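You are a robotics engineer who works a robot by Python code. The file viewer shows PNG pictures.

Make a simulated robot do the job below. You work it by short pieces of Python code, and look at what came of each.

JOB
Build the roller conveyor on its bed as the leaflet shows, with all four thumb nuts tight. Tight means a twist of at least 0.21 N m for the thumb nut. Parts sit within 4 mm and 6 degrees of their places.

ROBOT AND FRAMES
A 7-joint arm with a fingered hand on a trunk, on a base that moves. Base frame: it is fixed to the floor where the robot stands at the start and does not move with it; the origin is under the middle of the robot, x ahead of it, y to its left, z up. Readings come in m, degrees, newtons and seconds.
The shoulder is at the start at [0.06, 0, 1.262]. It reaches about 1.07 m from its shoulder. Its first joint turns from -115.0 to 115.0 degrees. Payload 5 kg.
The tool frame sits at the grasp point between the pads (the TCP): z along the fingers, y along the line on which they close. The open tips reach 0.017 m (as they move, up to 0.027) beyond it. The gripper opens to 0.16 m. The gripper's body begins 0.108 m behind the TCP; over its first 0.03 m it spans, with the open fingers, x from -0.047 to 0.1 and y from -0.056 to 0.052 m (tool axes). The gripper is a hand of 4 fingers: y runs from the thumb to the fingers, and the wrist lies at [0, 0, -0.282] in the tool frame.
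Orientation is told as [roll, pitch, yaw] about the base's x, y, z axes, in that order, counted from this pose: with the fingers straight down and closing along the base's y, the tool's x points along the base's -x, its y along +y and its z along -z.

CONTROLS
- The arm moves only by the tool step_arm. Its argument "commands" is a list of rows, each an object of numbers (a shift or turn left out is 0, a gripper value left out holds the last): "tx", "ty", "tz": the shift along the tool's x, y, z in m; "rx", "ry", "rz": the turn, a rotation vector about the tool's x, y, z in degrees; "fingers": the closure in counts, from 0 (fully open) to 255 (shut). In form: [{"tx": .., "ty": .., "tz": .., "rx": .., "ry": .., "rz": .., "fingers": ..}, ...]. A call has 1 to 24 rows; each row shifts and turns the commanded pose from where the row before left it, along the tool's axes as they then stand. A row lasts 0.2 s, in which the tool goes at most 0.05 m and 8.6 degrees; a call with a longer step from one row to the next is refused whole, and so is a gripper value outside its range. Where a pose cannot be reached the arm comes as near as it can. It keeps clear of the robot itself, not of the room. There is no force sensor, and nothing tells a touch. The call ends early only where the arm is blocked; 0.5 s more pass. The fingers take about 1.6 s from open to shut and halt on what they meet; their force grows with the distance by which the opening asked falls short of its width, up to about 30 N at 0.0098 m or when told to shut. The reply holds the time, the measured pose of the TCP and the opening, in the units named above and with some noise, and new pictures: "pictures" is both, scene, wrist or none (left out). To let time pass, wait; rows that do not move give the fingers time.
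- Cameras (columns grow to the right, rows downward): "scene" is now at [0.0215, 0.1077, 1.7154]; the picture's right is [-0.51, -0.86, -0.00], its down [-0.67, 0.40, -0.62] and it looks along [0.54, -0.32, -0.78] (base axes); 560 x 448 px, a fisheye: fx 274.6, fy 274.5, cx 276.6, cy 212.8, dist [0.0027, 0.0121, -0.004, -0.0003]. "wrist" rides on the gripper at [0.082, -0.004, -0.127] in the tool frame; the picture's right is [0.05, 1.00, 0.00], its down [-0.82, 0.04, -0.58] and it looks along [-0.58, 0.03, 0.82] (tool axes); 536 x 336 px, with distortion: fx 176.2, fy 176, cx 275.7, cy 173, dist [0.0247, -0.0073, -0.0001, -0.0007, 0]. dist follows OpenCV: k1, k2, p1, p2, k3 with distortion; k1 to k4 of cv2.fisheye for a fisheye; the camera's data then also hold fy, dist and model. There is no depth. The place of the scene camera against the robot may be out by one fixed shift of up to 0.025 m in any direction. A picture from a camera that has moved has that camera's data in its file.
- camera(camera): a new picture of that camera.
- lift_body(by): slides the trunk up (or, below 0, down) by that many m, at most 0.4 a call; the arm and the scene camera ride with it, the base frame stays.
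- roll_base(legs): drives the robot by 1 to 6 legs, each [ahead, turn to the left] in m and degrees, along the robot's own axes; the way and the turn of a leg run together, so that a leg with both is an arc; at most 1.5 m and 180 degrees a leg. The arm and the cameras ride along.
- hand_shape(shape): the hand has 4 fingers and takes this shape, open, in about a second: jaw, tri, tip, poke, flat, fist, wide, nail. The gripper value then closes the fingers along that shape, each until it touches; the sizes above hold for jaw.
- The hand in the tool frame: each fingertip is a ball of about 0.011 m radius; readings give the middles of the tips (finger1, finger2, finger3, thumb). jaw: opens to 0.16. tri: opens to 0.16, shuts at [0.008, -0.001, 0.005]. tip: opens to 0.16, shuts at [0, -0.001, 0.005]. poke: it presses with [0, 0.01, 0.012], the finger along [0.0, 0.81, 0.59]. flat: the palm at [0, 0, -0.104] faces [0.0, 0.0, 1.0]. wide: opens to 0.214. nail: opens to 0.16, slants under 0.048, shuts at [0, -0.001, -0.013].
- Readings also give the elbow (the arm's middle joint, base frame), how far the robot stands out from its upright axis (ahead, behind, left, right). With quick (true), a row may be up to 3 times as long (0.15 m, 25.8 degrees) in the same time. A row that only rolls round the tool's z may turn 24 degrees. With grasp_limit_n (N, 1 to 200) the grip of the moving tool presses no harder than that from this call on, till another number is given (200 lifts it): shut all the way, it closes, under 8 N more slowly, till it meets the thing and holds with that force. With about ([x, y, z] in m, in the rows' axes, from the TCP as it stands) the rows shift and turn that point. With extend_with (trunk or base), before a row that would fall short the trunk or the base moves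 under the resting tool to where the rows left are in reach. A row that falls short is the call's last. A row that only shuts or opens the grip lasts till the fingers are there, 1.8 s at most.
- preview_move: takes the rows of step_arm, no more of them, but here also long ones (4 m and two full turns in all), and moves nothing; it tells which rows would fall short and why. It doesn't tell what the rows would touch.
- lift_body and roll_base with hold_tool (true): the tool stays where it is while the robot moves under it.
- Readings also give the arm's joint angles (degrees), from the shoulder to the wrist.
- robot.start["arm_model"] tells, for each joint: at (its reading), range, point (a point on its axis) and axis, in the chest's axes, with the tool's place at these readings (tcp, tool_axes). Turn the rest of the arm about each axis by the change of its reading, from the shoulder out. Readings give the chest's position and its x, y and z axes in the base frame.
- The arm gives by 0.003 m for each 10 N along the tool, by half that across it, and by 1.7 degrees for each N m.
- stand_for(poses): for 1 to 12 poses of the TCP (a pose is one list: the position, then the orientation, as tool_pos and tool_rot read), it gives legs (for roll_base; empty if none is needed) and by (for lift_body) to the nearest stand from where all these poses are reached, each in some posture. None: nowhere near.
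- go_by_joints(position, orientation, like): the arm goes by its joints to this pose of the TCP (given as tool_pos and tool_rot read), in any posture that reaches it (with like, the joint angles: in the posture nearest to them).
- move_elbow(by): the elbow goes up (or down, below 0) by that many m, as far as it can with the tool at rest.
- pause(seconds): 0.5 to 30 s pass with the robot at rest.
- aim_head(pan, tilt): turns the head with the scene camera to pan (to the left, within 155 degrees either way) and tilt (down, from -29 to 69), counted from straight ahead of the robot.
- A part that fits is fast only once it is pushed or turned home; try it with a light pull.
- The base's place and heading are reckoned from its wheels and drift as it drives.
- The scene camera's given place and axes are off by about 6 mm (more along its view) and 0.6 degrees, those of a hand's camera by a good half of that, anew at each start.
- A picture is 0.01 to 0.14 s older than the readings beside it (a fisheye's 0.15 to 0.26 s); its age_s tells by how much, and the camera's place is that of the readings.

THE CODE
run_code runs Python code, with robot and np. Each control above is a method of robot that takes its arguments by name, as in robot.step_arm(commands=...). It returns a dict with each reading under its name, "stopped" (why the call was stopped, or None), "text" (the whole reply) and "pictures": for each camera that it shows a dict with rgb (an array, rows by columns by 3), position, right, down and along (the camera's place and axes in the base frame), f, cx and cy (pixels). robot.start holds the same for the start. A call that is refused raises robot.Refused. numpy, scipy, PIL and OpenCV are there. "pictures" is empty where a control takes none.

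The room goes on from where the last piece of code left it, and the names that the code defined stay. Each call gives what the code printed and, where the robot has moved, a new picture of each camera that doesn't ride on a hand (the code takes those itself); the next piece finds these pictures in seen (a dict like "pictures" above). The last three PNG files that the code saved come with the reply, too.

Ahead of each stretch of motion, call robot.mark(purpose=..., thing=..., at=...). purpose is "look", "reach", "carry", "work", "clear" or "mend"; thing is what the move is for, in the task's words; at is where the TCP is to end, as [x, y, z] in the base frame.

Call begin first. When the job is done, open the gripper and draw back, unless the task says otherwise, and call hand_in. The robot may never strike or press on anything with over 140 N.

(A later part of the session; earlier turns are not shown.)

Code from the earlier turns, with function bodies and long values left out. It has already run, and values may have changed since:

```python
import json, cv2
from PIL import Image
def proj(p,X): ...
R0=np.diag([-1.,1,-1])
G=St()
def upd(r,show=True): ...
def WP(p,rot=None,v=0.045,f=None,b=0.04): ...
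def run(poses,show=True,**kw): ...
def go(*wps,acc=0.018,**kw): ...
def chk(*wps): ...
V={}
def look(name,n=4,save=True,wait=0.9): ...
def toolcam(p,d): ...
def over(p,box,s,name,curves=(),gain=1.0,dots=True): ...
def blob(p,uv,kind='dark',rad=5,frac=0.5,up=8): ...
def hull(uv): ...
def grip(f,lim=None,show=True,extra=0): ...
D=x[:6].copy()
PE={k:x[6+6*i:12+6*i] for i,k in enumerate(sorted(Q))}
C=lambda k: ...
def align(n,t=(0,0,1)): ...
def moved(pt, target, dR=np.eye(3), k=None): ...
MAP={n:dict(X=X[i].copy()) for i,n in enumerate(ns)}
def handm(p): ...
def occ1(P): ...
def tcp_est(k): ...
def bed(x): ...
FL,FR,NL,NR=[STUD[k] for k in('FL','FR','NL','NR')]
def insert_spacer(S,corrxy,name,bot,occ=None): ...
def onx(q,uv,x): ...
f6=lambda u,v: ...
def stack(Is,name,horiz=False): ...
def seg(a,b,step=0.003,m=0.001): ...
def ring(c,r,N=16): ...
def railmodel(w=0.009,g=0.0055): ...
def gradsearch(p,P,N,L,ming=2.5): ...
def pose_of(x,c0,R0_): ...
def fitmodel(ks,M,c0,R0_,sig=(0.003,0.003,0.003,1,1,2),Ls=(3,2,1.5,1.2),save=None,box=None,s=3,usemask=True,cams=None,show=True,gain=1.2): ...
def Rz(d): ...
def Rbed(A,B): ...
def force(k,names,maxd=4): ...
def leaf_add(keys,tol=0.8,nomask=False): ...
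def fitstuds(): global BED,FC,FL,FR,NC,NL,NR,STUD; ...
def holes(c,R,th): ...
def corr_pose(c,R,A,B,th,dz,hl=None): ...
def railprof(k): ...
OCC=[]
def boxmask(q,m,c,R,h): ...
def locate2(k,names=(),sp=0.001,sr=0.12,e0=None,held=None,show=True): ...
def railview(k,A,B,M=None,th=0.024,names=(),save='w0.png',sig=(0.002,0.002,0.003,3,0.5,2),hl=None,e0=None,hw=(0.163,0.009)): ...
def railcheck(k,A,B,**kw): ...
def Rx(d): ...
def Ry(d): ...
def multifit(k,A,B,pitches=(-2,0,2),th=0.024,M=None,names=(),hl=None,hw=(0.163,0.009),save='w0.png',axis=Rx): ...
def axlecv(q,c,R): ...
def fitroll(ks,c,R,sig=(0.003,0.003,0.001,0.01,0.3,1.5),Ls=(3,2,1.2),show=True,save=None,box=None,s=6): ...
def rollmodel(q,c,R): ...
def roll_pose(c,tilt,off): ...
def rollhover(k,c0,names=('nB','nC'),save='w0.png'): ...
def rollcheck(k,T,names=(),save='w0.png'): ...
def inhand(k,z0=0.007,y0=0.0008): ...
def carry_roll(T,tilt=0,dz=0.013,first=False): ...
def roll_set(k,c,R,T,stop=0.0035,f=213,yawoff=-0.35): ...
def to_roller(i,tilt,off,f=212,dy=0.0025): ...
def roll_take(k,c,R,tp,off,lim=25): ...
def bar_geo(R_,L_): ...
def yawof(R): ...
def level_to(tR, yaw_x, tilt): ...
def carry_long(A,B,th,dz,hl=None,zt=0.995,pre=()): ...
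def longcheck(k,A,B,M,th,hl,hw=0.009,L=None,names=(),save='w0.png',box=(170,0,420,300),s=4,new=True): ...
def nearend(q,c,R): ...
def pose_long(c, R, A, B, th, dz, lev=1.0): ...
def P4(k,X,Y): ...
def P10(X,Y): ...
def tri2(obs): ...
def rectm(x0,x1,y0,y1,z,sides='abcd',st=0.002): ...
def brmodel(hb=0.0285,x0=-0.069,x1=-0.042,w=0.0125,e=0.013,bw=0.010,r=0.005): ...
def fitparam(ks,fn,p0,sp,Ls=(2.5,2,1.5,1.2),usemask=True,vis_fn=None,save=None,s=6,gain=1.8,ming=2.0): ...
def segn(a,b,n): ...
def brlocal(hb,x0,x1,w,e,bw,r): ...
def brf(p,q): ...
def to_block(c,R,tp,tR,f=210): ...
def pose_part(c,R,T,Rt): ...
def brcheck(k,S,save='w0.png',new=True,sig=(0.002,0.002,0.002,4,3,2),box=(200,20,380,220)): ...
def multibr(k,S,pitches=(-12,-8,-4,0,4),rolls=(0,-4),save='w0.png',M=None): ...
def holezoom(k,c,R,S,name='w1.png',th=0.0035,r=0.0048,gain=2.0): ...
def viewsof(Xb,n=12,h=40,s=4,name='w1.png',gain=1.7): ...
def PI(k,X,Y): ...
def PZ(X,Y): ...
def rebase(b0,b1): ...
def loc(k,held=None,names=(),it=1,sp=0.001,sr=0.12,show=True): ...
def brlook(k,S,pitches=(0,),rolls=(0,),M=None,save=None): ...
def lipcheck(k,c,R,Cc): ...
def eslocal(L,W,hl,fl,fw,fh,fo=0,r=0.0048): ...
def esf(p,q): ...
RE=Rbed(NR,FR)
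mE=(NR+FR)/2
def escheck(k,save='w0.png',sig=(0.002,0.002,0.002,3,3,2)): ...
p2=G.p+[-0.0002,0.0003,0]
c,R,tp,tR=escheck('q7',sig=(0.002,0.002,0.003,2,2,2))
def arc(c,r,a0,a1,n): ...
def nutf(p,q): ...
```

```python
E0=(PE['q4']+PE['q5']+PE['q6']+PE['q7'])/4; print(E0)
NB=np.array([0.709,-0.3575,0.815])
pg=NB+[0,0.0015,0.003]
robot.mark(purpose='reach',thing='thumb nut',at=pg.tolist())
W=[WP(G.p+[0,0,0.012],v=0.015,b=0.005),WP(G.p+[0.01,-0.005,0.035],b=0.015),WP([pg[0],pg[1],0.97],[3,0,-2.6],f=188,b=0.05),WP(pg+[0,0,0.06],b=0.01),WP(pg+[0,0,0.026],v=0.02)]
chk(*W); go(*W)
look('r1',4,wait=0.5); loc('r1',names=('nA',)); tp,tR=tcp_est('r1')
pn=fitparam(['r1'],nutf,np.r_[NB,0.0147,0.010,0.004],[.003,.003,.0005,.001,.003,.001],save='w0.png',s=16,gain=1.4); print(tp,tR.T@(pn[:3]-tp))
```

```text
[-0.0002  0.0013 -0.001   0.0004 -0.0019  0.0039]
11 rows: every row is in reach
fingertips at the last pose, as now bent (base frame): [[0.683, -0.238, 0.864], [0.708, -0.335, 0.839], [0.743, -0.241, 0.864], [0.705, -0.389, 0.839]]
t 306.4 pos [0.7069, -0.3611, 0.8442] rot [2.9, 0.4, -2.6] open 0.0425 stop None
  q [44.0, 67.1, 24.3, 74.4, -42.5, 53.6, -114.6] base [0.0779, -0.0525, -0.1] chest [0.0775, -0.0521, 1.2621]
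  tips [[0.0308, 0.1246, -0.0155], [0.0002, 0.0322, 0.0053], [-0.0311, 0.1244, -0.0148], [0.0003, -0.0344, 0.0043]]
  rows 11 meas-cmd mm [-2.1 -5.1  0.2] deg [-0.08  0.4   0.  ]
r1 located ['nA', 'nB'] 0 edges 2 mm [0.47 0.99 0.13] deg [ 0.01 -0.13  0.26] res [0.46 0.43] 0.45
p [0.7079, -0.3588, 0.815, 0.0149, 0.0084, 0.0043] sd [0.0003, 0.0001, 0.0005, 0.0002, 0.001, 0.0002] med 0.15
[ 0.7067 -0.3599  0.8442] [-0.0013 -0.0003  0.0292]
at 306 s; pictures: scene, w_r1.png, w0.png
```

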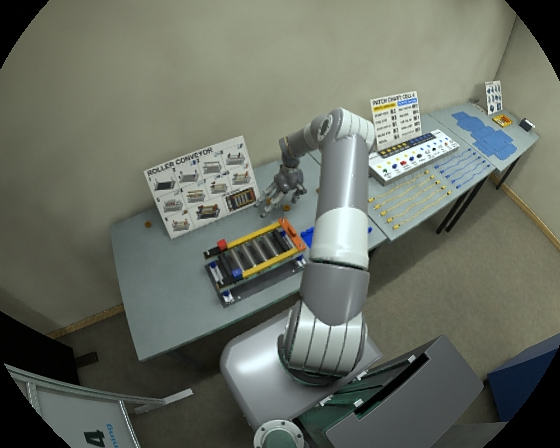

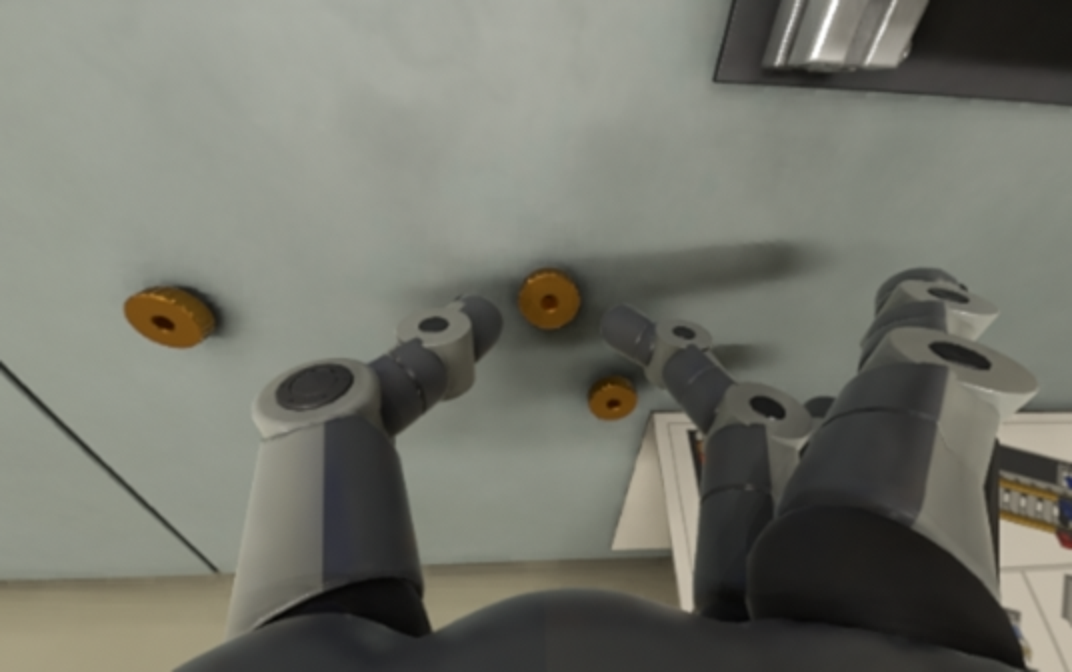

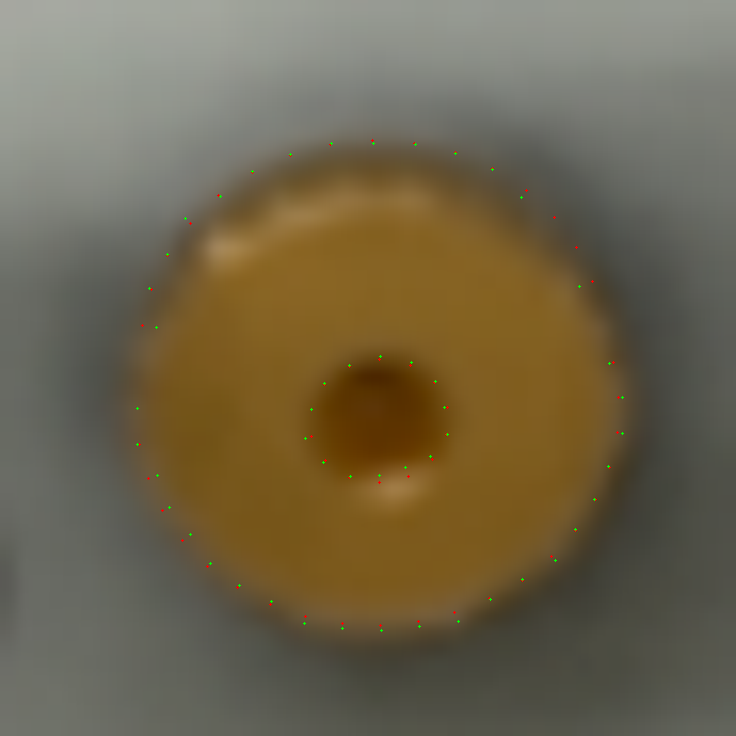

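```python
def nutfit(k,c0,save='w0.png',sz=0.002,s=12,mask=True):
    p=fitparam([k],nutf,np.r_[c0,0.015,0.009,0.0043],[.003,.003,sz,.00005,.001,.0003],save=save,s=s,gain=1.4,usemask=mask); return p[:3]
cn=np.array([pn[0],pn[1],0.815])
tgt=cn-tR[:,0]*0.0005-tR[:,1]*0.0003; tgt[2]=0.8180
pc=G.p+(tgt-tp)
go(WP([pc[0],pc[1],G.p[2]-0.010],f=196,v=0.012,b=0.004),WP(pc,v=0.008))
look('r2',4,save=False,wait=0.3); loc('r2',names=('nA',)); tp,tR=tcp_est('r2')
cn=nutfit('r2',cn,mask=False); print(tp,tR.T@(cn-tp))
over(V['r2'],(200,100,360,220),7,'w1.png',[],gain=1.5)
```

```text
t 307.6 pos [0.7089, -0.3628, 0.8197] rot [2.5, 0.2, -2.8] open 0.0358 stop None
  q [43.2, 70.0, 23.5, 72.5, -42.8, 52.0, -113.8] base [0.0779, -0.0525, -0.1] chest [0.0771, -0.0531, 1.263]
  tips [[0.0308, 0.1246, -0.0155], [0.0, 0.0287, 0.0066], [-0.0294, 0.123, -0.0122], [-0.0002, -0.0305, 0.0042]]
  rows 4 meas-cmd mm [-1.8 -7.6  1.9] deg [-0.49  0.22 -0.2 ]
r2 located ['nA', 'nB'] 0 edges 12 mm [ 0.29  0.83 -1.37] deg [-0.01 -0.09  0.16] res [0.36 0.21] 0.29
p [0.7086, -0.3587, 0.8139, 0.015, 0.0086, 0.0043] sd [0.0007, 0.0001, 0.001, 0.0, 0.0006, 0.0002] med 0.12
[ 0.7092 -0.3601  0.8184] [0.0006 0.0012 0.0046]
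at 308 s; pictures: scene, w0.png, w1.png
```

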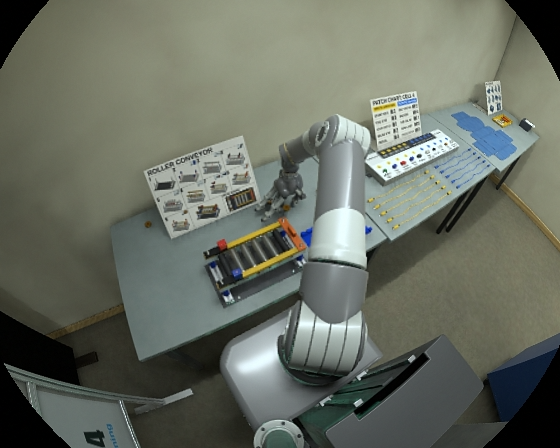

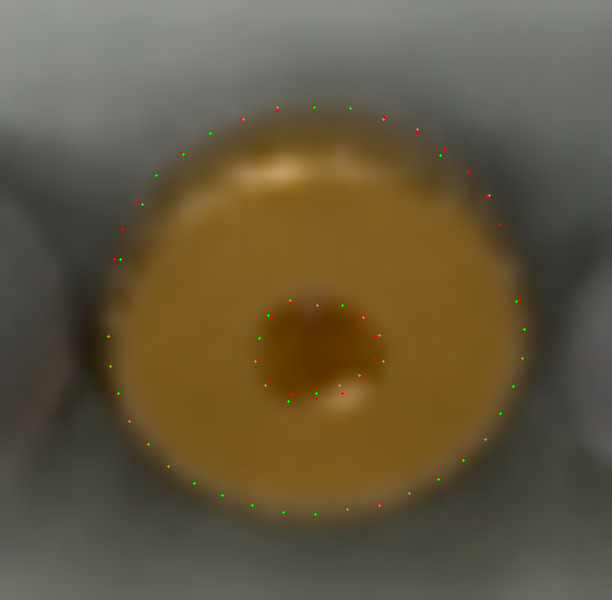

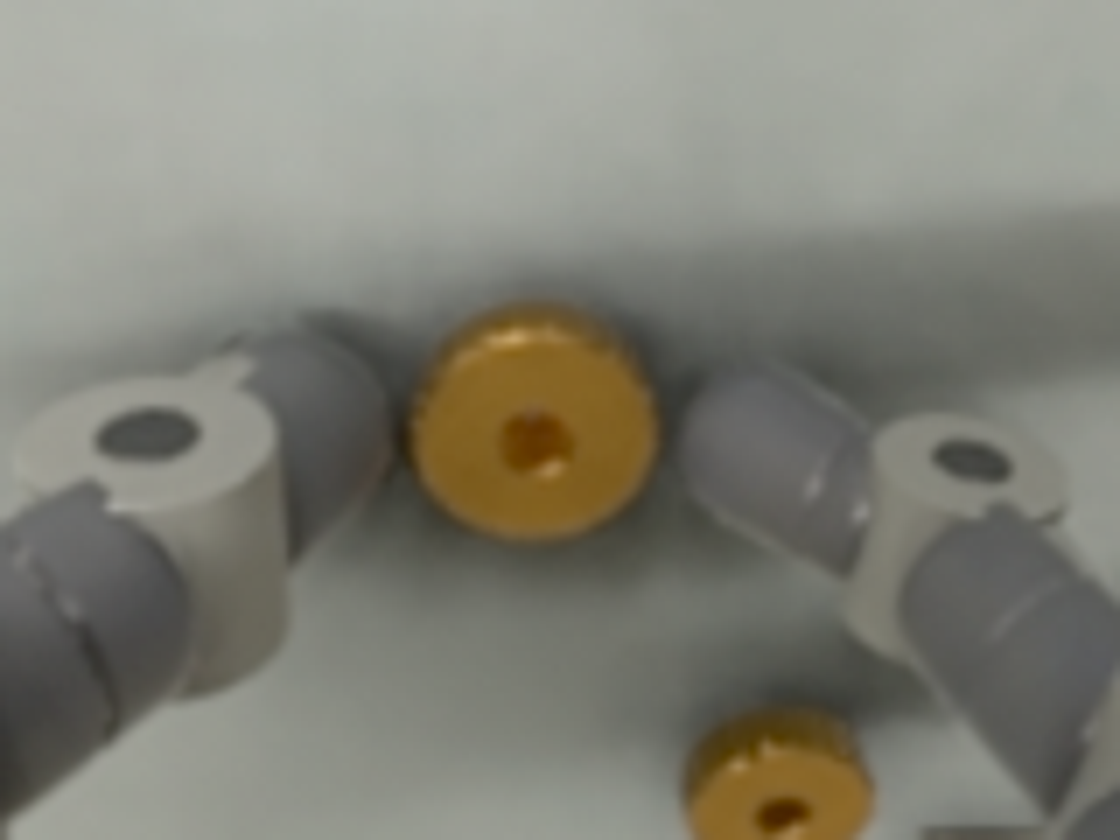

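```python
MAP['nB']['on']=False
grip(255,25); upd(robot.pause(seconds=1.0))
look('r3',4,save=False,wait=0.1); loc('r3',names=('nA',)); tp,tR=tcp_est('r3')
cn=nutfit('r3',cn,save=None,mask=False); print(tp,tR.T@(cn-tp)); INn=tR.T@(cn-tp)
robot.mark(purpose='carry',thing='thumb nut',at=[FR[0],FR[1],0.956])
go(WP(G.p+[0,0,0.004],v=0.003,b=0.001),WP(G.p+[0,0,0.018],v=0.008))
look('r4',4,save=False,wait=0.1); loc('r4',names=('nA',)); tp,tR=tcp_est('r4')
cn=nutfit('r4',tp+tR@INn,save=None,mask=False); print(tp,tR.T@(cn-tp))
ims=[over(V[k],(220,125,335,200),8,None,[],gain=1.5) for k in ('r3','r4')]
I=Image.new('RGB',(ims[0].width,ims[0].height*2)); I.paste(ims[0],(0,0)); I.paste(ims[1],(0,ims[0].height)); I.save('w0.png')
```

```text
t 308.9 pos [0.7101, -0.3632, 0.8185] rot [2.7, 0.2, -2.6] open 0.0265 stop None
  q [43.2, 70.1, 23.5, 72.4, -42.8, 51.9, -113.9] base [0.078, -0.0525, -0.1] chest [0.0775, -0.0533, 1.2628]
  tips [[0.0302, 0.1141, -0.0061], [-0.0006, 0.0224, 0.0066], [-0.0303, 0.1125, -0.0043], [0.0002, -0.0242, 0.0025]]
t 309.9 pos [0.7101, -0.3632, 0.8185] rot [2.7, 0.2, -2.6] open 0.0265 stop None
  q [43.2, 70.1, 23.5, 72.4, -42.8, 52.0, -114.0] base [0.0779, -0.0525, -0.1] chest [0.0774, -0.0533, 1.2629]
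  tips [[0.0297, 0.0949, 0.0044], [-0.0006, 0.0224, 0.0066], [-0.0296, 0.099, 0.0024], [0.0002, -0.0242, 0.0025]]
r3 located [] 0 edges 11 mm [ 0.02  1.25 -0.97] deg [ 0.02 -0.12  0.22] res [] 0.0
p [0.7093, -0.3576, 0.8139, 0.015, 0.0089, 0.0044] sd [0.0008, 0.0002, 0.0012, 0.0, 0.0007, 0.0002] med 0.17
[ 0.7099 -0.3586  0.8177] [0.0006 0.0009 0.0039]
t 311.1 pos [0.7077, -0.3602, 0.8347] rot [2.9, 0.2, -2.7] open 0.0264 stop None
  q [43.6, 68.1, 24.0, 73.8, -42.4, 53.0, -114.4] base [0.0779, -0.0525, -0.1] chest [0.0776, -0.0533, 1.2628]
  tips [[0.0297, 0.0949, 0.0044], [-0.0006, 0.0224, 0.0066], [-0.0295, 0.0954, 0.0045], [0.0002, -0.0242, 0.0025]]
  rows 4 meas-cmd mm [-3.  -5.  -1.1] deg [-0.09  0.2  -0.1 ]
r4 located ['nA'] 0 edges 17 mm [ 0.2   1.55 -1.78] deg [ 0.02 -0.1   0.2 ] res [0.09] 0.09
p [0.7089, -0.3582, 0.8291, 0.015, 0.0088, 0.0043] sd [0.0008, 0.0002, 0.0012, 0.0, 0.0007, 0.0002] med 0.13
[ 0.709  -0.3593  0.8344] [0.0001 0.0008 0.0054]
at 311 s; pictures: scene, w0.png
```

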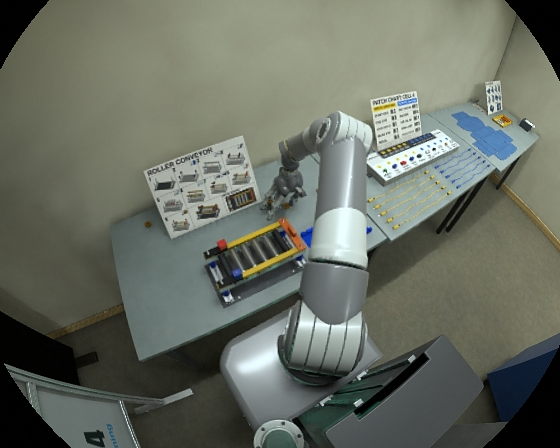

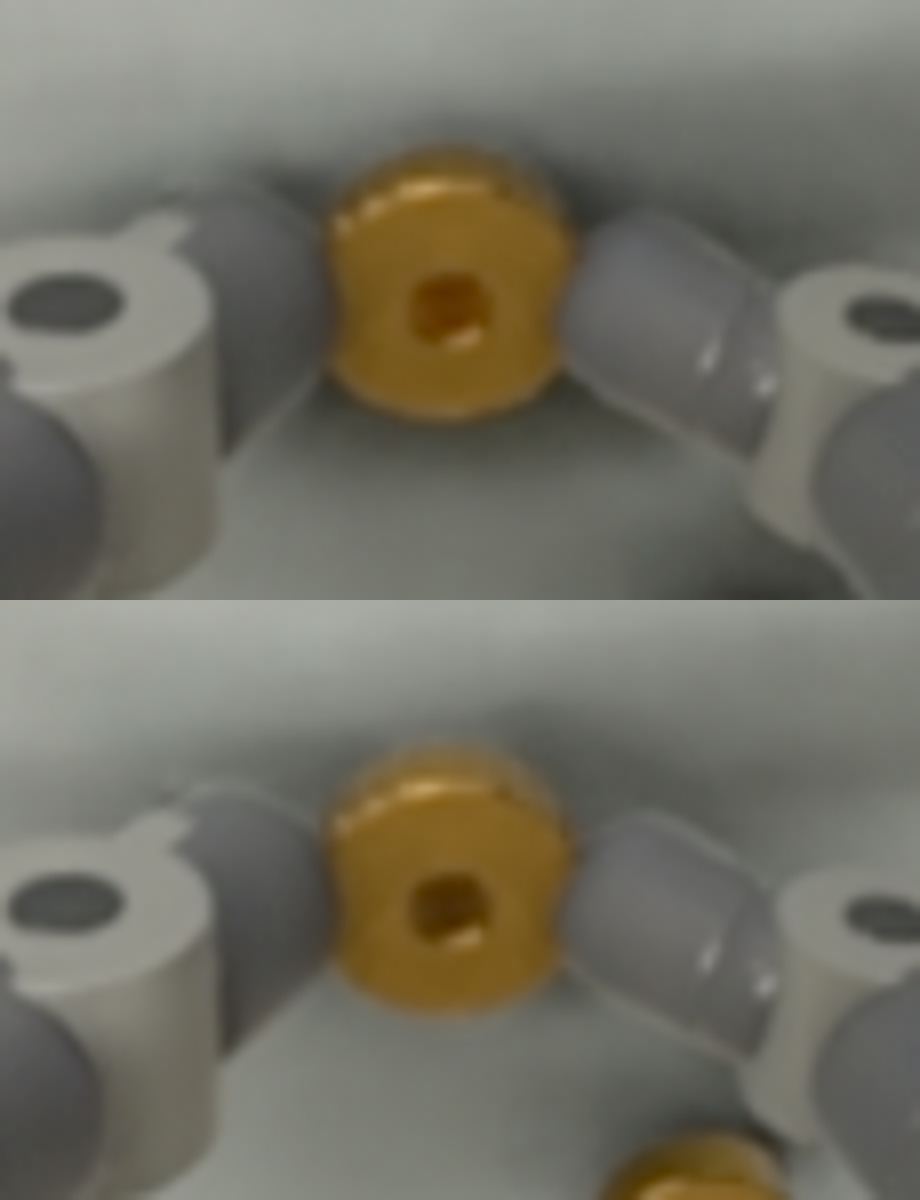

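```python
INn=np.array([0.0004,0.0008,0.0046]); INu=tR.T@np.array([0,0,1.])
def nut_target(S,ztop,yaw,tp,tR,up=None):
    Rt=Rz(yaw)@Rx(3)@R0
    if up is not None: Rt=align(Rt@up)@Rt
    dR=Rt@tR.T; return moved(tp+tR@INn,np.r_[S[:2],ztop],dR)
p2,R2=nut_target(FR,0.962,50,tp,tR)
W=[WP([G.p[0]-0.005,G.p[1]+0.003,0.985],b=0.04),WP([p2[0],p2[1],0.987],R2,b=0.012),WP(p2,v=0.012)]
chk(*W); go(*W,acc=0.014)
def nutcheck(k,S,save='w0.png',ztop=None):
    look(k,4,save=False,wait=0.2); PE[k]=E0.copy(); tp,tR=tcp_est(k)
    loc(k,(tp+tR@INn-[0,0,0.007],np.eye(3),np.array([0.016,0.016,0.008]))); tp,tR=tcp_est(k)
    c0=tp+tR@INn
    if ztop is not None: c0=np.r_[S[:2],ztop]
    cn=nutfit(k,c0,save=None,sz=0.0006 if ztop is None else 0.003,mask=False)
    print('nut-stud',np.round((cn-np.r_[S[:2],0.938+0.014])*1e3,1),'in tool',np.round(tR.T@(cn-tp),4),'true-cmd',np.round((tp-G.p)*1e3,1),'axis in tool',np.round(tR.T@(np.r_[S[:2],cn[2]]-tp),4))
    q=C(k); cv=[(proj(q,nutf(np.r_[cn,0.015,0.009,0.0043],q)[:,:3]),(255,0,0)),(proj(q,ring(np.r_[S[:2],0.938],0.003)[:,:3]),(0,255,0)),(proj(q,ring(np.r_[S[:2],0.9178],0.004)[:,:3]),(0,128,255))]
    if save: over(V[k],(215,105,335,205),9,save,cv,gain=1.3)
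    return cn,tp,tR
cn,tp,tR=nutcheck('r5',FR)
```

```text
14 rows: every row is in reach
fingertips at the last pose, as now bent (base frame): [[0.495, -0.225, 0.969], [0.57, -0.249, 0.963], [0.534, -0.179, 0.968], [0.605, -0.279, 0.964]]
t 314.2 pos [0.5863, -0.2638, 0.9687] rot [3.3, 0.2, 49.7] open 0.0264 stop None
  q [56.1, 43.1, 38.5, 109.9, -50.2, 51.0, -149.5] base [0.0779, -0.0525, -0.1] chest [0.077, -0.0526, 1.2628]
  tips [[0.0297, 0.0949, 0.0044], [-0.0006, 0.0224, 0.0066], [-0.0295, 0.0954, 0.0045], [0.0002, -0.0242, 0.0025]]
  rows 14 meas-cmd mm [-2.1 -4.   0.7] deg [-0.13  0.36 -0.19]
r5 located ['nA'] 19 edges 0 mm [ 0.82  1.57 -0.79] deg [-0.03 -0.19  0.24] res [0.21] 0.11
p [0.5855, -0.2613, 0.962, 0.015, 0.0087, 0.0041] sd [0.0003, 0.0004, 0.0006, 0.0, 0.0006, 0.0002] med 0.12
nut-stud [-4.1  2.  10. ] in tool [0.0005 0.001  0.0048] true-cmd [-1.7 -1.9 -1.4] axis in tool [-0.0007 -0.0034  0.0045]
at 314 s; pictures: scene, w0.png
```

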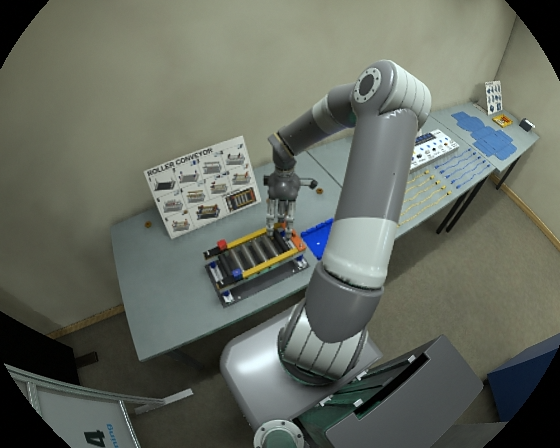

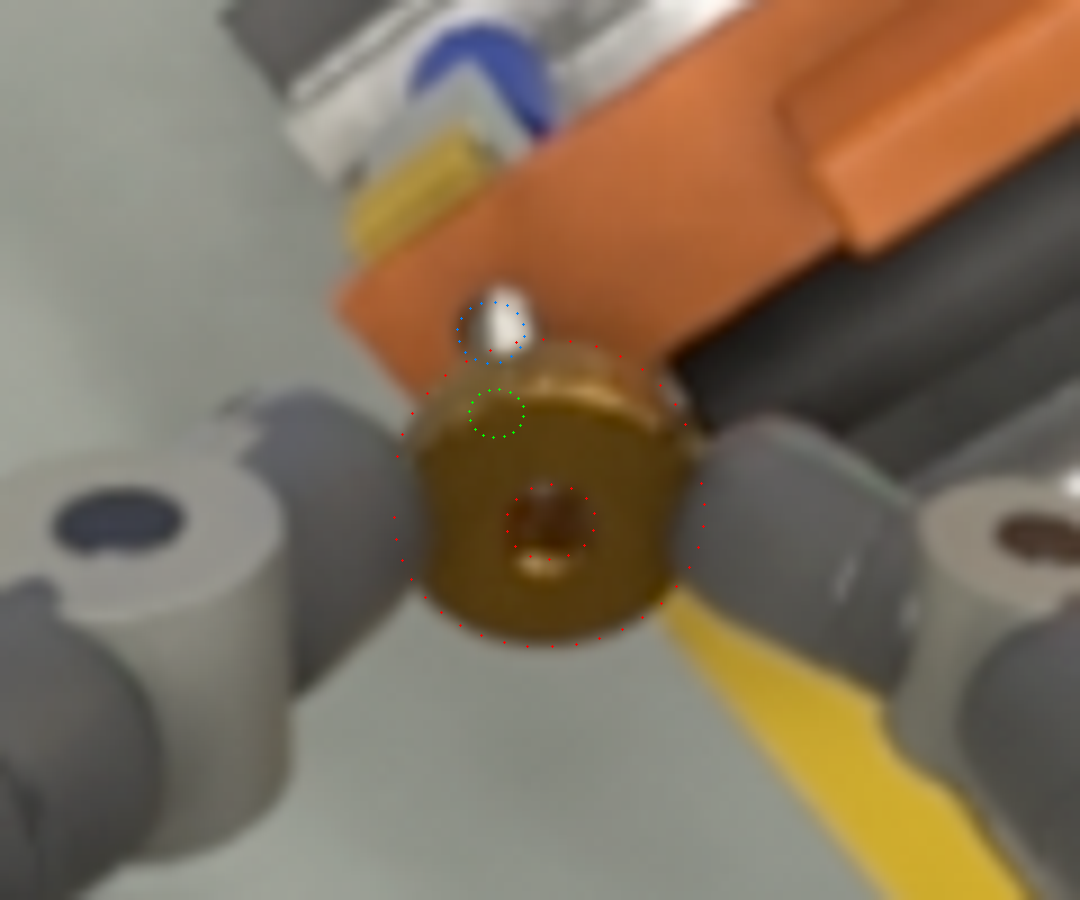

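```python
cES=np.array([0.5286,-0.2605,0.9182])
def toworld(M,c,R): return np.c_[c+M[:,:3]@R.T,M[:,3:]@R.T]
ESfull=np.r_[seg([-0.075,-0.014,0],[0.075,-0.014,0],0.003),seg([-0.075,0.014,0],[0.075,0.014,0],0.003),seg([0.075,-0.014,0],[0.075,0.014,0],0.002),seg([-0.075,-0.014,0],[-0.075,0.014,0],0.002),rectm(-0.0203,0.0203,-0.0057,0.0057,0.0232,st=0.003)]
WM_R=toworld(ESfull,cES,RE)
def rayhits(q,X,c,R,h):
    # does the line of sight to X pass through the box
    o=(q['position']-c)@R; d=(X-c)@R-o; d=np.where(abs(d)<1e-9,1e-9,d)
    t1=(-h-o)/d; t2=(h-o)/d; tn=np.minimum(t1,t2).max(1); tf=np.maximum(t1,t2).min(1); return (tn<tf)&(tn<0.985)&(tf>0)
BOXES=[(cES+[0,0,0.0115],RE,np.array([0.0195,0.005,0.0110]))]
def studview(k,S,WM,cn=None,show=True,save=None):
    q=C(k); m=handm(V[k]); 
    if cn is not None:
        P=proj(q,np.r_[ring(cn,0.0165,24)[:,:3],ring(cn-[0,0,0.011],0.0165,24)[:,:3]]); cv2.fillConvexPoly(m,np.round(hull(P)).astype(np.int32),255)
    ok=np.ones(len(WM),bool)
    for b in BOXES: ok&=~rayhits(q,WM[:,:3],*b)
    o=np.r_[S[:2],0.918]; M=WM[ok].copy(); M[:,:3]-=o
    c,R=fitmodel(k,M,o,np.eye(3),sig=(0.002,0.002,0.0008,0.15,0.15,0.25),usemask=m,save=save,s=4,show=show,box=(130,20,450,260))
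    return c
s_=studview('r5',FR,WM_R,cn,save='w0.png'); print(np.round((s_-np.r_[FR[:2],0.918])*1e3,2))
```

```text
['r5'] c [ 0.5888 -0.2633  0.9179] dmm [-0.77  0.01 -0.08] ddeg [ 0.03 -0.04 -0.09] sd [0.14 0.21 0.32] [0.14 0.13 0.11] n 111 med px 0.14
[-0.77  0.01 -0.08]
at 314 s; pictures: w0.png
```

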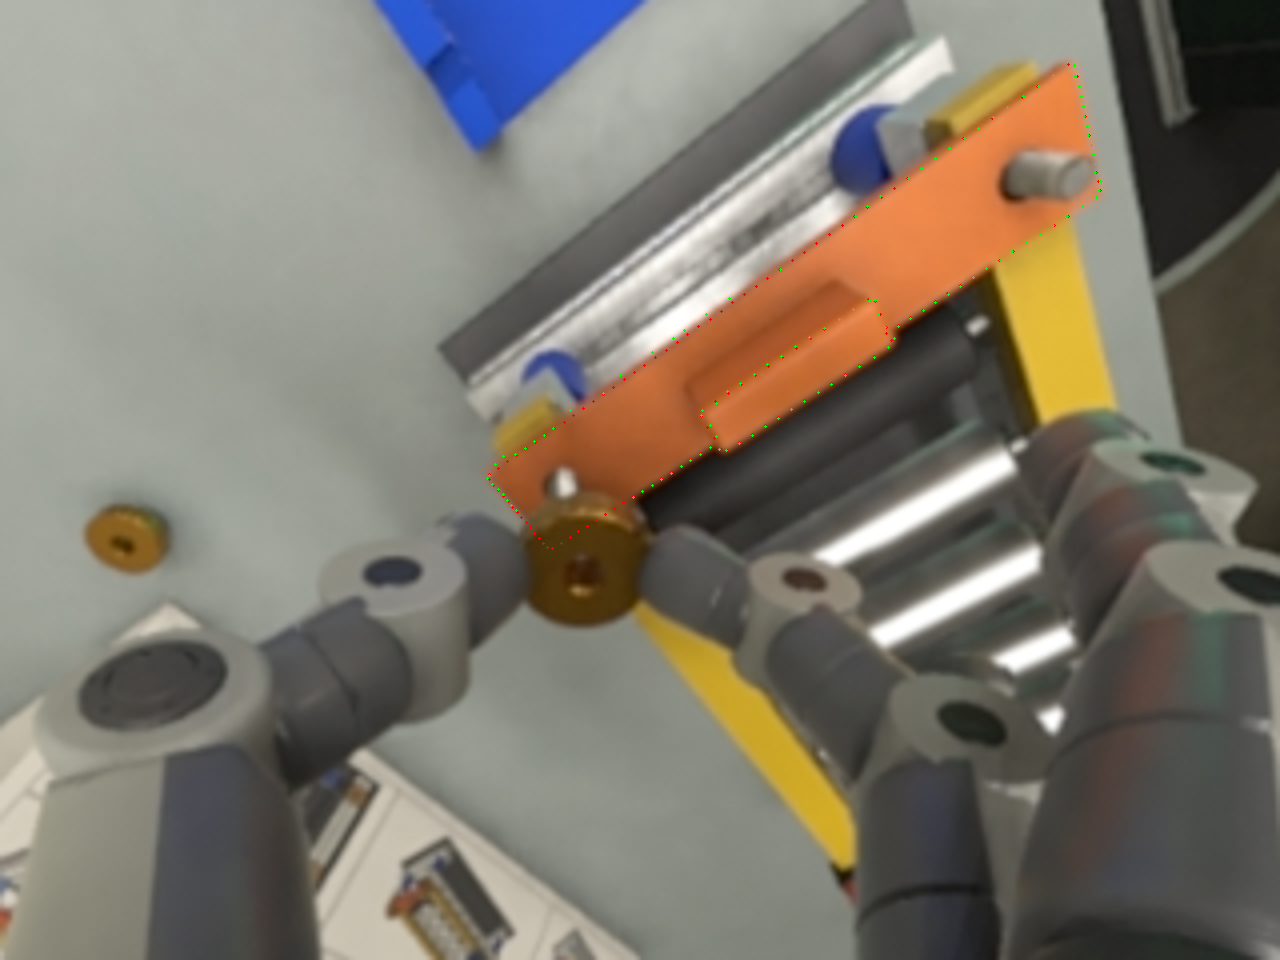

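```python
def nutcheck2(k,S,WM,save='w0.png',ztop=None):
    cn,tp,tR=nutcheck(k,S,save=None,ztop=ztop)
    s_=studview(k,S,WM,cn,show=False); d=cn-(s_+[0,0,0.034]); print('  LOCAL nut-stud (xy, z over tip)',np.round(d*1e3,1),' stud shift',np.round((s_-np.r_[S[:2],0.918])*1e3,1))
    q=C(k); cv=[(proj(q,nutf(np.r_[cn,0.015,0.009,0.0043],q)[:,:3]),(255,0,0)),(proj(q,ring(s_+[0,0,0.020],0.003)[:,:3]),(0,255,0)),(proj(q,ring(s_,0.004)[:,:3]),(0,128,255))]
    if save: over(V[k],(215,105,335,205),9,save,cv,gain=1.3)
    return cn,s_,tp,tR
d=(s_+[0,0,0.034+0.002])-cn
go(WP(G.p+d,v=0.005))
cn,s_,tp,tR=nutcheck2('r6',FR,WM_R)
```

```text
t 315.1 pos [0.5893, -0.2652, 0.9605] rot [2.8, 0.1, 49.7] open 0.0264 stop None
  q [55.5, 43.9, 37.8, 109.6, -50.7, 49.8, -148.6] base [0.0779, -0.0525, -0.1] chest [0.0766, -0.0525, 1.2628]
  tips [[0.0297, 0.0949, 0.0044], [-0.0006, 0.0224, 0.0066], [-0.0295, 0.0954, 0.0045], [0.0002, -0.0242, 0.0025]]
  rows 2 meas-cmd mm [-2.4 -3.4  0.5] deg [-0.38 -0.09 -0.19]
r6 located ['nA'] 19 edges 0 mm [0.54 1.85 0.11] deg [ 0.07 -0.24  0.24] res [0.07] 0.11
p [0.5894, -0.2633, 0.9541, 0.015, 0.0085, 0.0042] sd [0.0003, 0.0004, 0.0006, 0.0, 0.0006, 0.0002] med 0.16
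nut-stud [-0.2 -0.   2.1] in tool [0.0004 0.0009 0.0048] true-cmd [-1.3 -2.  -1.1] axis in tool [0.0002 0.0007 0.0048]
  LOCAL nut-stud (xy, z over tip) [0.1 0.4 2.6]  stud shift [-0.3 -0.5 -0.5]
at 315 s; pictures: scene, w0.png
```

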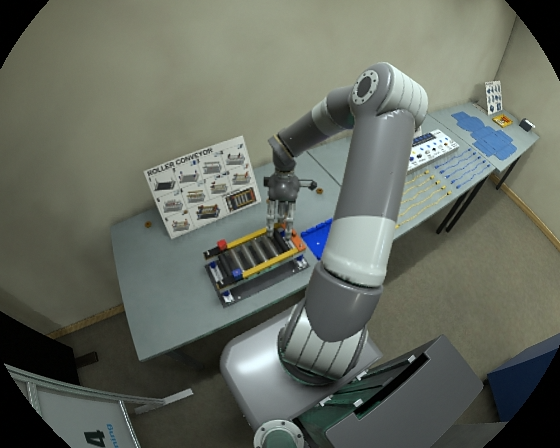

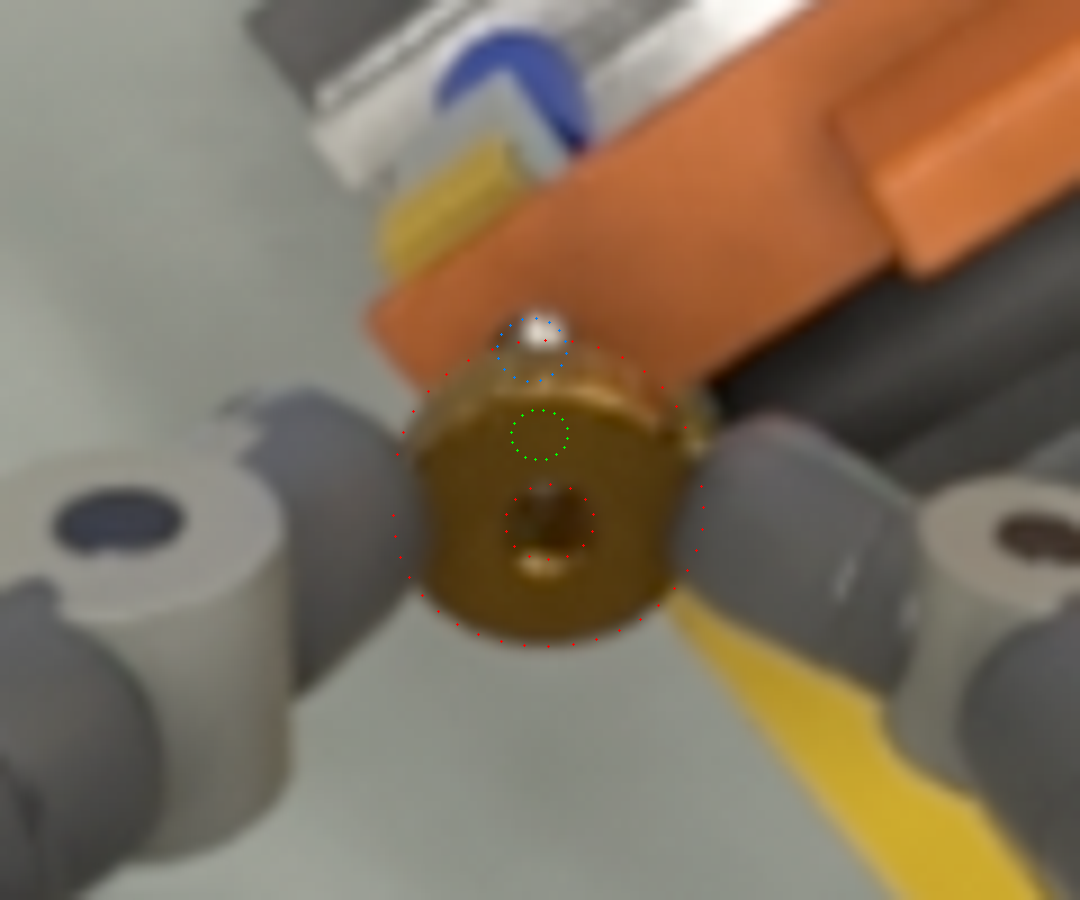

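```python
p2=G.p+[0,-0.0003,0]
run([(p2-[0,0,0.002],G.R,None),(p2-[0,0,0.0052],G.R,None)])
cn,s_,tp,tR=nutcheck2('r7',FR,WM_R)
```

```text
t 315.7 pos [0.5904, -0.2666, 0.9563] rot [3.0, 0.1, 49.7] open 0.0264 stop None
  q [55.3, 44.5, 37.3, 109.5, -51.0, 49.3, -148.2] base [0.0779, -0.0525, -0.1] chest [0.0769, -0.0528, 1.2628]
  tips [[0.0297, 0.0949, 0.0044], [-0.0006, 0.0224, 0.0066], [-0.0295, 0.0954, 0.0045], [0.0002, -0.0242, 0.0025]]
  rows 2 meas-cmd mm [-1.3 -4.5  1.5] deg [-0.25  0.07 -0.19]
r7 located ['nA'] 19 edges 0 mm [ 0.52  2.16 -0.69] deg [ 0.01 -0.18  0.25] res [0.14] 0.14
p [0.5896, -0.2641, 0.9487, 0.015, 0.0088, 0.0042] sd [0.0003, 0.0004, 0.0006, 0.0, 0.0006, 0.0002] med 0.14
nut-stud [ 0.  -0.8 -3.3] in tool [0.0005 0.0009 0.0048] true-cmd [-1.  -2.4 -1.3] axis in tool [-0.0001  0.0015  0.0048]
  LOCAL nut-stud (xy, z over tip) [ 0.7  1.1 -4.8]  stud shift [-0.7 -2.   1.5]
at 316 s; pictures: scene, w0.png
```

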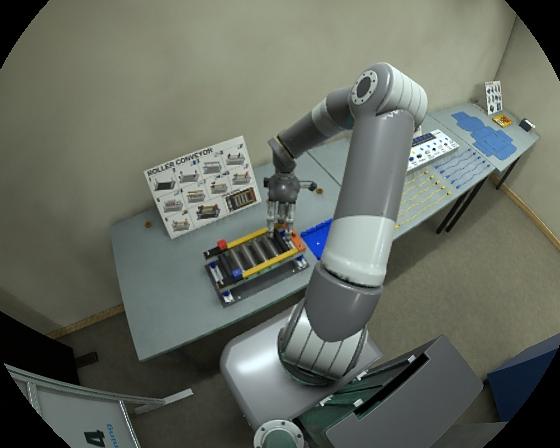

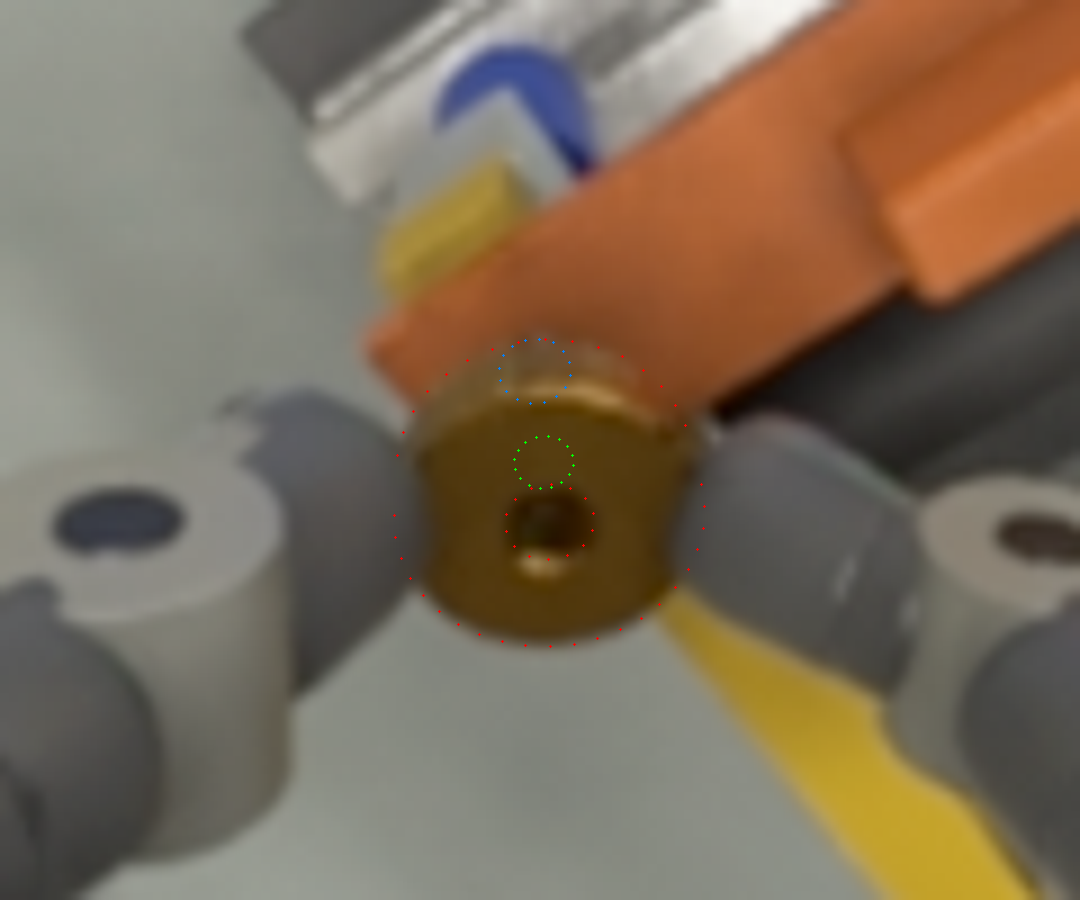

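```python
robot.mark(purpose='work',thing='thumb nut',at=[FR[0],FR[1],0.937])
p2=G.p+[0,0.0003,0]
run([(p2-[0,0,0.002],G.R,None),(p2-[0,0,0.004],G.R,None)])
cn,s_,tp,tR=nutcheck2('r8',FR,WM_R)
def nutpx(k):
    q=toolcam(V[k],D); return blob(V[k],proj(q,INn)[0],'dark',8)[0]
for k in ('r5','r6','r7','r8'): print(k,nutpx(k),V[k]['tp'],tcp_est(k)[0])
```

```text
t 316.4 pos [0.5899, -0.2663, 0.9505] rot [2.9, 0.1, 49.6] open 0.0264 stop None
  q [55.0, 44.9, 37.0, 109.5, -51.2, 48.8, -147.8] base [0.0779, -0.0525, -0.1] chest [0.0768, -0.0527, 1.2628]
  tips [[0.0297, 0.0949, 0.0044], [-0.0006, 0.0224, 0.0066], [-0.0295, 0.0954, 0.0045], [0.0002, -0.0242, 0.0025]]
  rows 2 meas-cmd mm [-1.8 -4.5 -0.3] deg [-0.31 -0.01 -0.29]
r8 located ['nA'] 19 edges 0 mm [-0.01  0.99 -0.82] deg [-0.   -0.14  0.19] res [0.03] 0.12
p [0.5891, -0.2634, 0.945, 0.015, 0.0087, 0.0042] sd [0.0003, 0.0004, 0.0006, 0.0, 0.0007, 0.0002] med 0.11
nut-stud [-0.4 -0.2 -7. ] in tool [0.0005 0.0009 0.0047] true-cmd [-1.5 -2.  -1.1] axis in tool [0.0001 0.0006 0.0047]
  LOCAL nut-stud (xy, z over tip) [ 0.2  1.  -8.1]  stud shift [-0.6 -1.2  1.1]
r5 [275.5674 162.8393] [ 0.5863 -0.2638  0.9687] [ 0.5867 -0.2617  0.9667]
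r6 [276.0544 162.6295] [ 0.5893 -0.2652  0.9605] [ 0.5905 -0.2637  0.9588]
r7 [275.6599 162.5238] [ 0.5904 -0.2666  0.9563] [ 0.5908 -0.2645  0.9534]
r8 [275.9396 162.8104] [ 0.5899 -0.2663  0.9505] [ 0.5903 -0.2638  0.9497]
at 316 s; pictures: scene, w0.png
```

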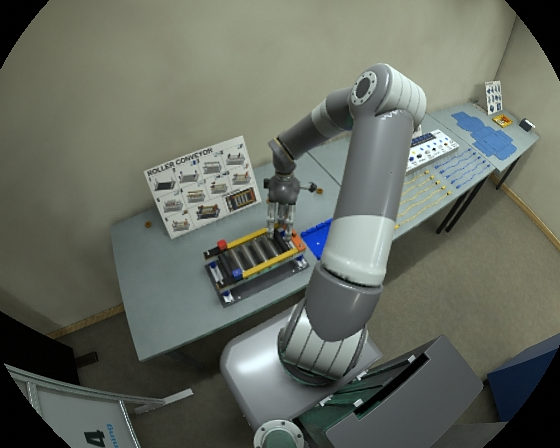

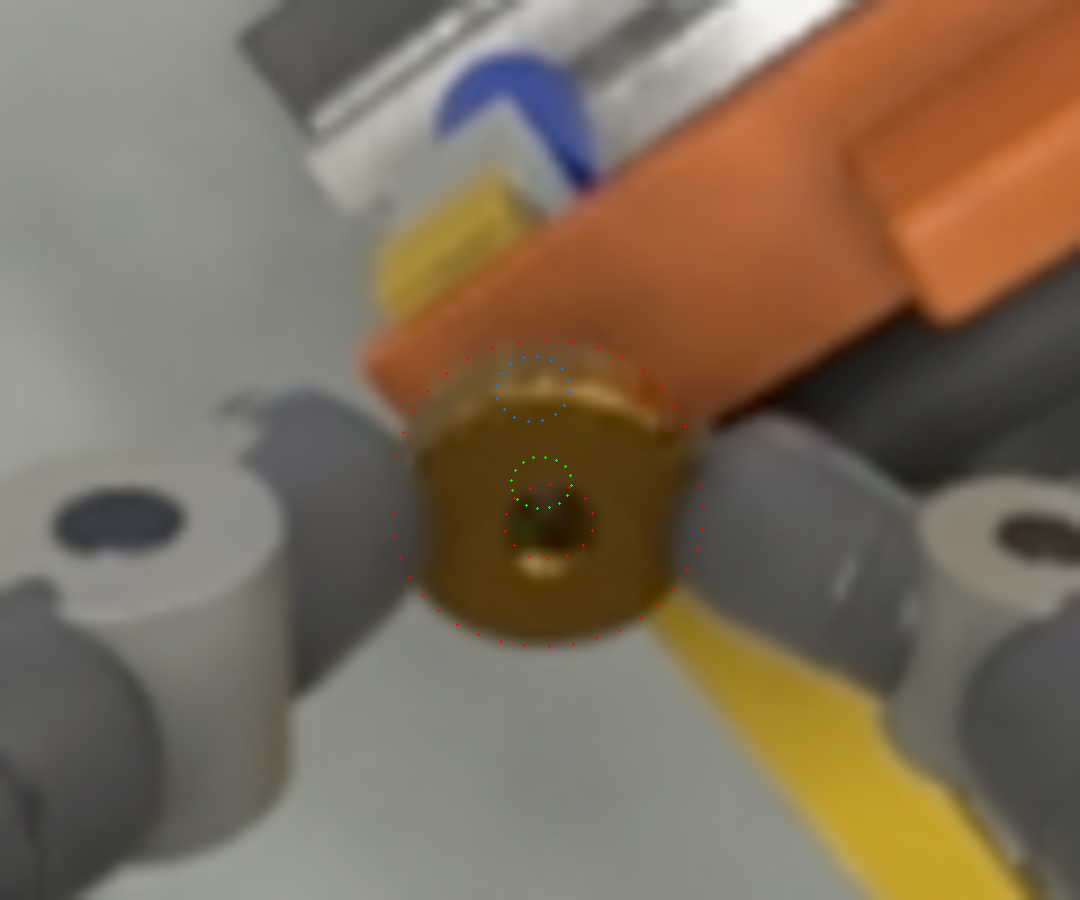

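```python
for i,k in enumerate(('r9','r10','r11')):
    z0=tcp_est(['r8','r9','r10'][i])[0][2]
    run([(G.p-[0,0,0.002],G.R,None),(G.p-[0,0,0.004],G.R,None)])
    cn,s_,tp,tR=nutcheck2(k,FR,WM_R); px=nutpx(k); print('  dz',round((tp[2]-z0)*1e3,1),'px',px)
    if tp[2]-z0>-0.0026 or abs(px[1]-162.7)>0.6: break
```

```text
t 317.3 pos [0.5893, -0.2661, 0.9478] rot [2.9, 0.1, 49.7] open 0.0264 stop None
  q [54.8, 45.3, 36.7, 109.5, -51.4, 48.4, -147.5] base [0.0779, -0.0525, -0.1] chest [0.0768, -0.0527, 1.2628]
  tips [[0.0297, 0.0949, 0.0044], [-0.0006, 0.0224, 0.0066], [-0.0295, 0.0954, 0.0045], [0.0002, -0.0242, 0.0025]]
  rows 2 meas-cmd mm [-2.4 -4.3  1. ] deg [-0.31 -0.01 -0.19]
r9 located ['nA'] 19 edges 0 mm [-0.76  1.32 -1.06] deg [-0.02 -0.08  0.29] res [0.05] 0.11
p [0.5893, -0.2638, 0.9419, 0.015, 0.0086, 0.0042] sd [0.0003, 0.0004, 0.0006, 0.0, 0.0007, 0.0002] med 0.09
nut-stud [ -0.3  -0.5 -10.1] in tool [0.0006 0.0008 0.0047] true-cmd [-1.3 -2.2 -0.3] axis in tool [0.0001 0.0009 0.0047]
  LOCAL nut-stud (xy, z over tip) [  0.2  -0.7 -10.3]  stud shift [-0.5  0.2  0.2]
  dz -3.2 px [275.346  163.6139]
at 317 s; pictures: scene, w0.png
```

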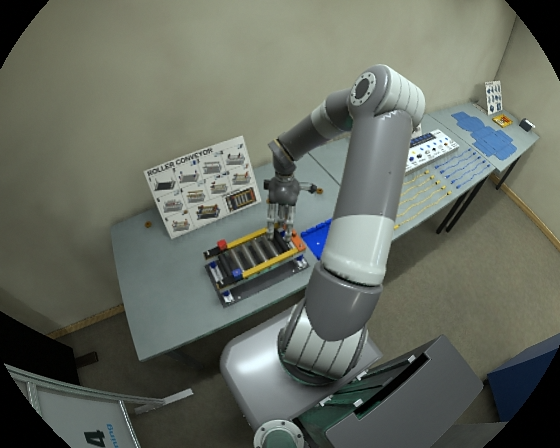

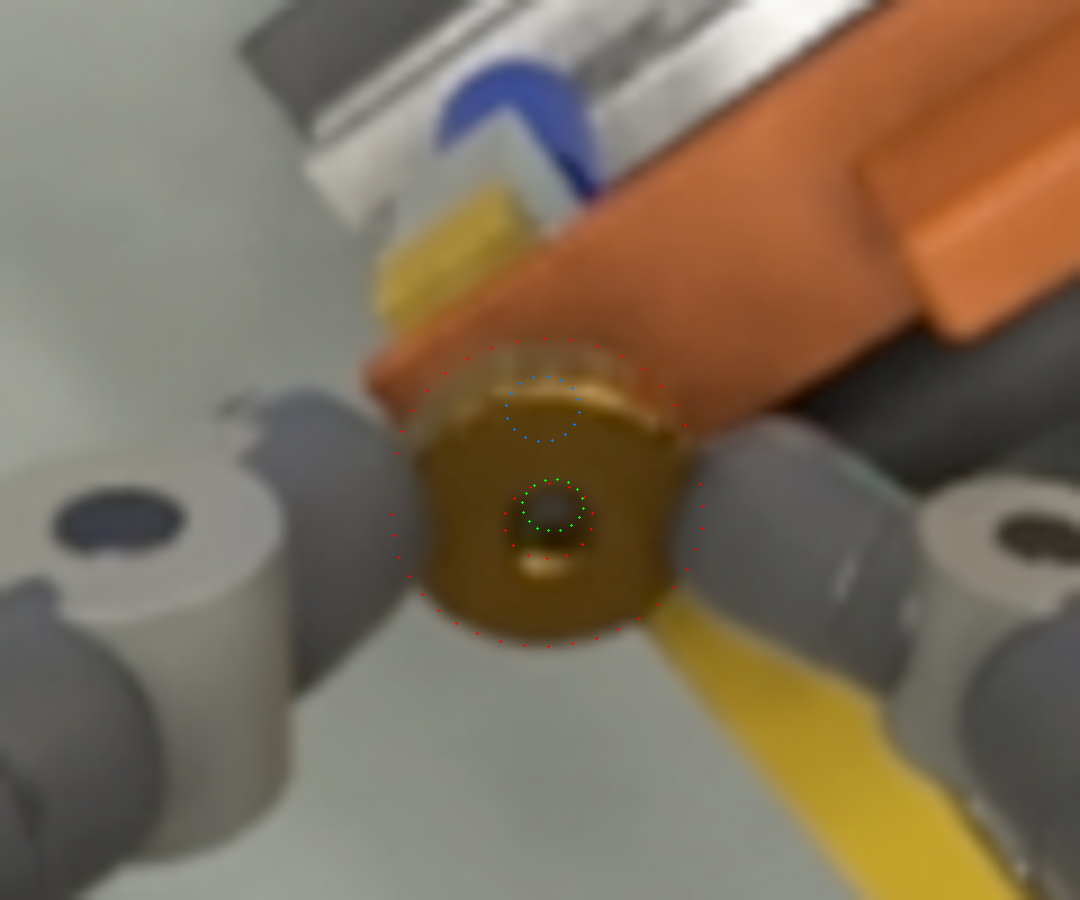

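```python
prev='r9'
for k in ('r10','r11','r12'):
    z0=tcp_est(prev)[0][2]
    run([(G.p-[0,0,0.002],G.R,None),(G.p-[0,0,0.0035],G.R,None)])
    cn,s_,tp,tR=nutcheck2(k,FR,WM_R); print('  dz',round((tp[2]-z0)*1e3,1)); prev=k
    if tp[2]-z0>-0.0022 or np.linalg.norm(tR.T@(cn-tp)-[0.0005,0.0009,0.0047])>0.0006: break
```

```text
t 318.0 pos [0.5889, -0.266, 0.943] rot [2.9, 0.1, 49.7] open 0.0264 stop None
  q [54.7, 45.6, 36.5, 109.4, -51.6, 48.0, -147.2] base [0.0779, -0.0525, -0.1] chest [0.0767, -0.0526, 1.2628]
  tips [[0.0297, 0.0949, 0.0044], [-0.0006, 0.0224, 0.0066], [-0.0295, 0.0954, 0.0045], [0.0002, -0.0242, 0.0025]]
  rows 2 meas-cmd mm [-2.8 -4.2 -0.3] deg [-0.31 -0.01 -0.19]
r10 located ['nA'] 18 edges 0 mm [-0.29  0.38  0.12] deg [ 0.03 -0.19  0.18] res [0.19] 0.12
p [0.5892, -0.2632, 0.9374, 0.015, 0.0092, 0.0037] sd [0.0003, 0.0004, 0.0006, 0.0, 0.0007, 0.0002] med 0.16
nut-stud [ -0.4   0.1 -14.6] in tool [0.0002 0.0011 0.0048] true-cmd [-1.4 -2.2 -1.1] axis in tool [-0.      0.0008  0.0048]
  LOCAL nut-stud (xy, z over tip) [ -0.3   0.  -14.4]  stud shift [-0.   0.  -0.1]
  dz -4.3
t 318.7 pos [0.5895, -0.2663, 0.9421] rot [2.9, 0.1, 49.7] open 0.0265 stop None
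  q [54.6, 45.8, 36.4, 109.4, -51.7, 47.9, -147.1] base [0.0779, -0.0525, -0.1] chest [0.0771, -0.0534, 1.2635]
  tips [[0.0297, 0.0949, 0.0044], [-0.0006, 0.0224, 0.0066], [-0.0295, 0.0954, 0.0045], [0.0002, -0.0242, 0.0025]]
  rows 2 meas-cmd mm [-2.2 -4.5  2.3] deg [-0.31 -0.01 -0.19]
r11 located ['nA'] 18 edges 0 mm [-0.11  1.72 -1.01] deg [ 0.04 -0.11  0.25] res [0.06] 0.1
p [0.5889, -0.2627, 0.9372, 0.015, 0.0097, 0.0038] sd [0.0003, 0.0004, 0.0006, 0.0, 0.0007, 0.0002] med 0.17
nut-stud [ -0.7   0.6 -14.8] in tool [-0.0004  0.0012  0.0047] true-cmd [-2.  -2.1  2.1] axis in tool [-0.0004  0.0003  0.0047]
  LOCAL nut-stud (xy, z over tip) [  0.1   0.2 -14.9]  stud shift [-0.8  0.4  0.2]
  dz -0.4
at 319 s; pictures: scene, w0.png
```

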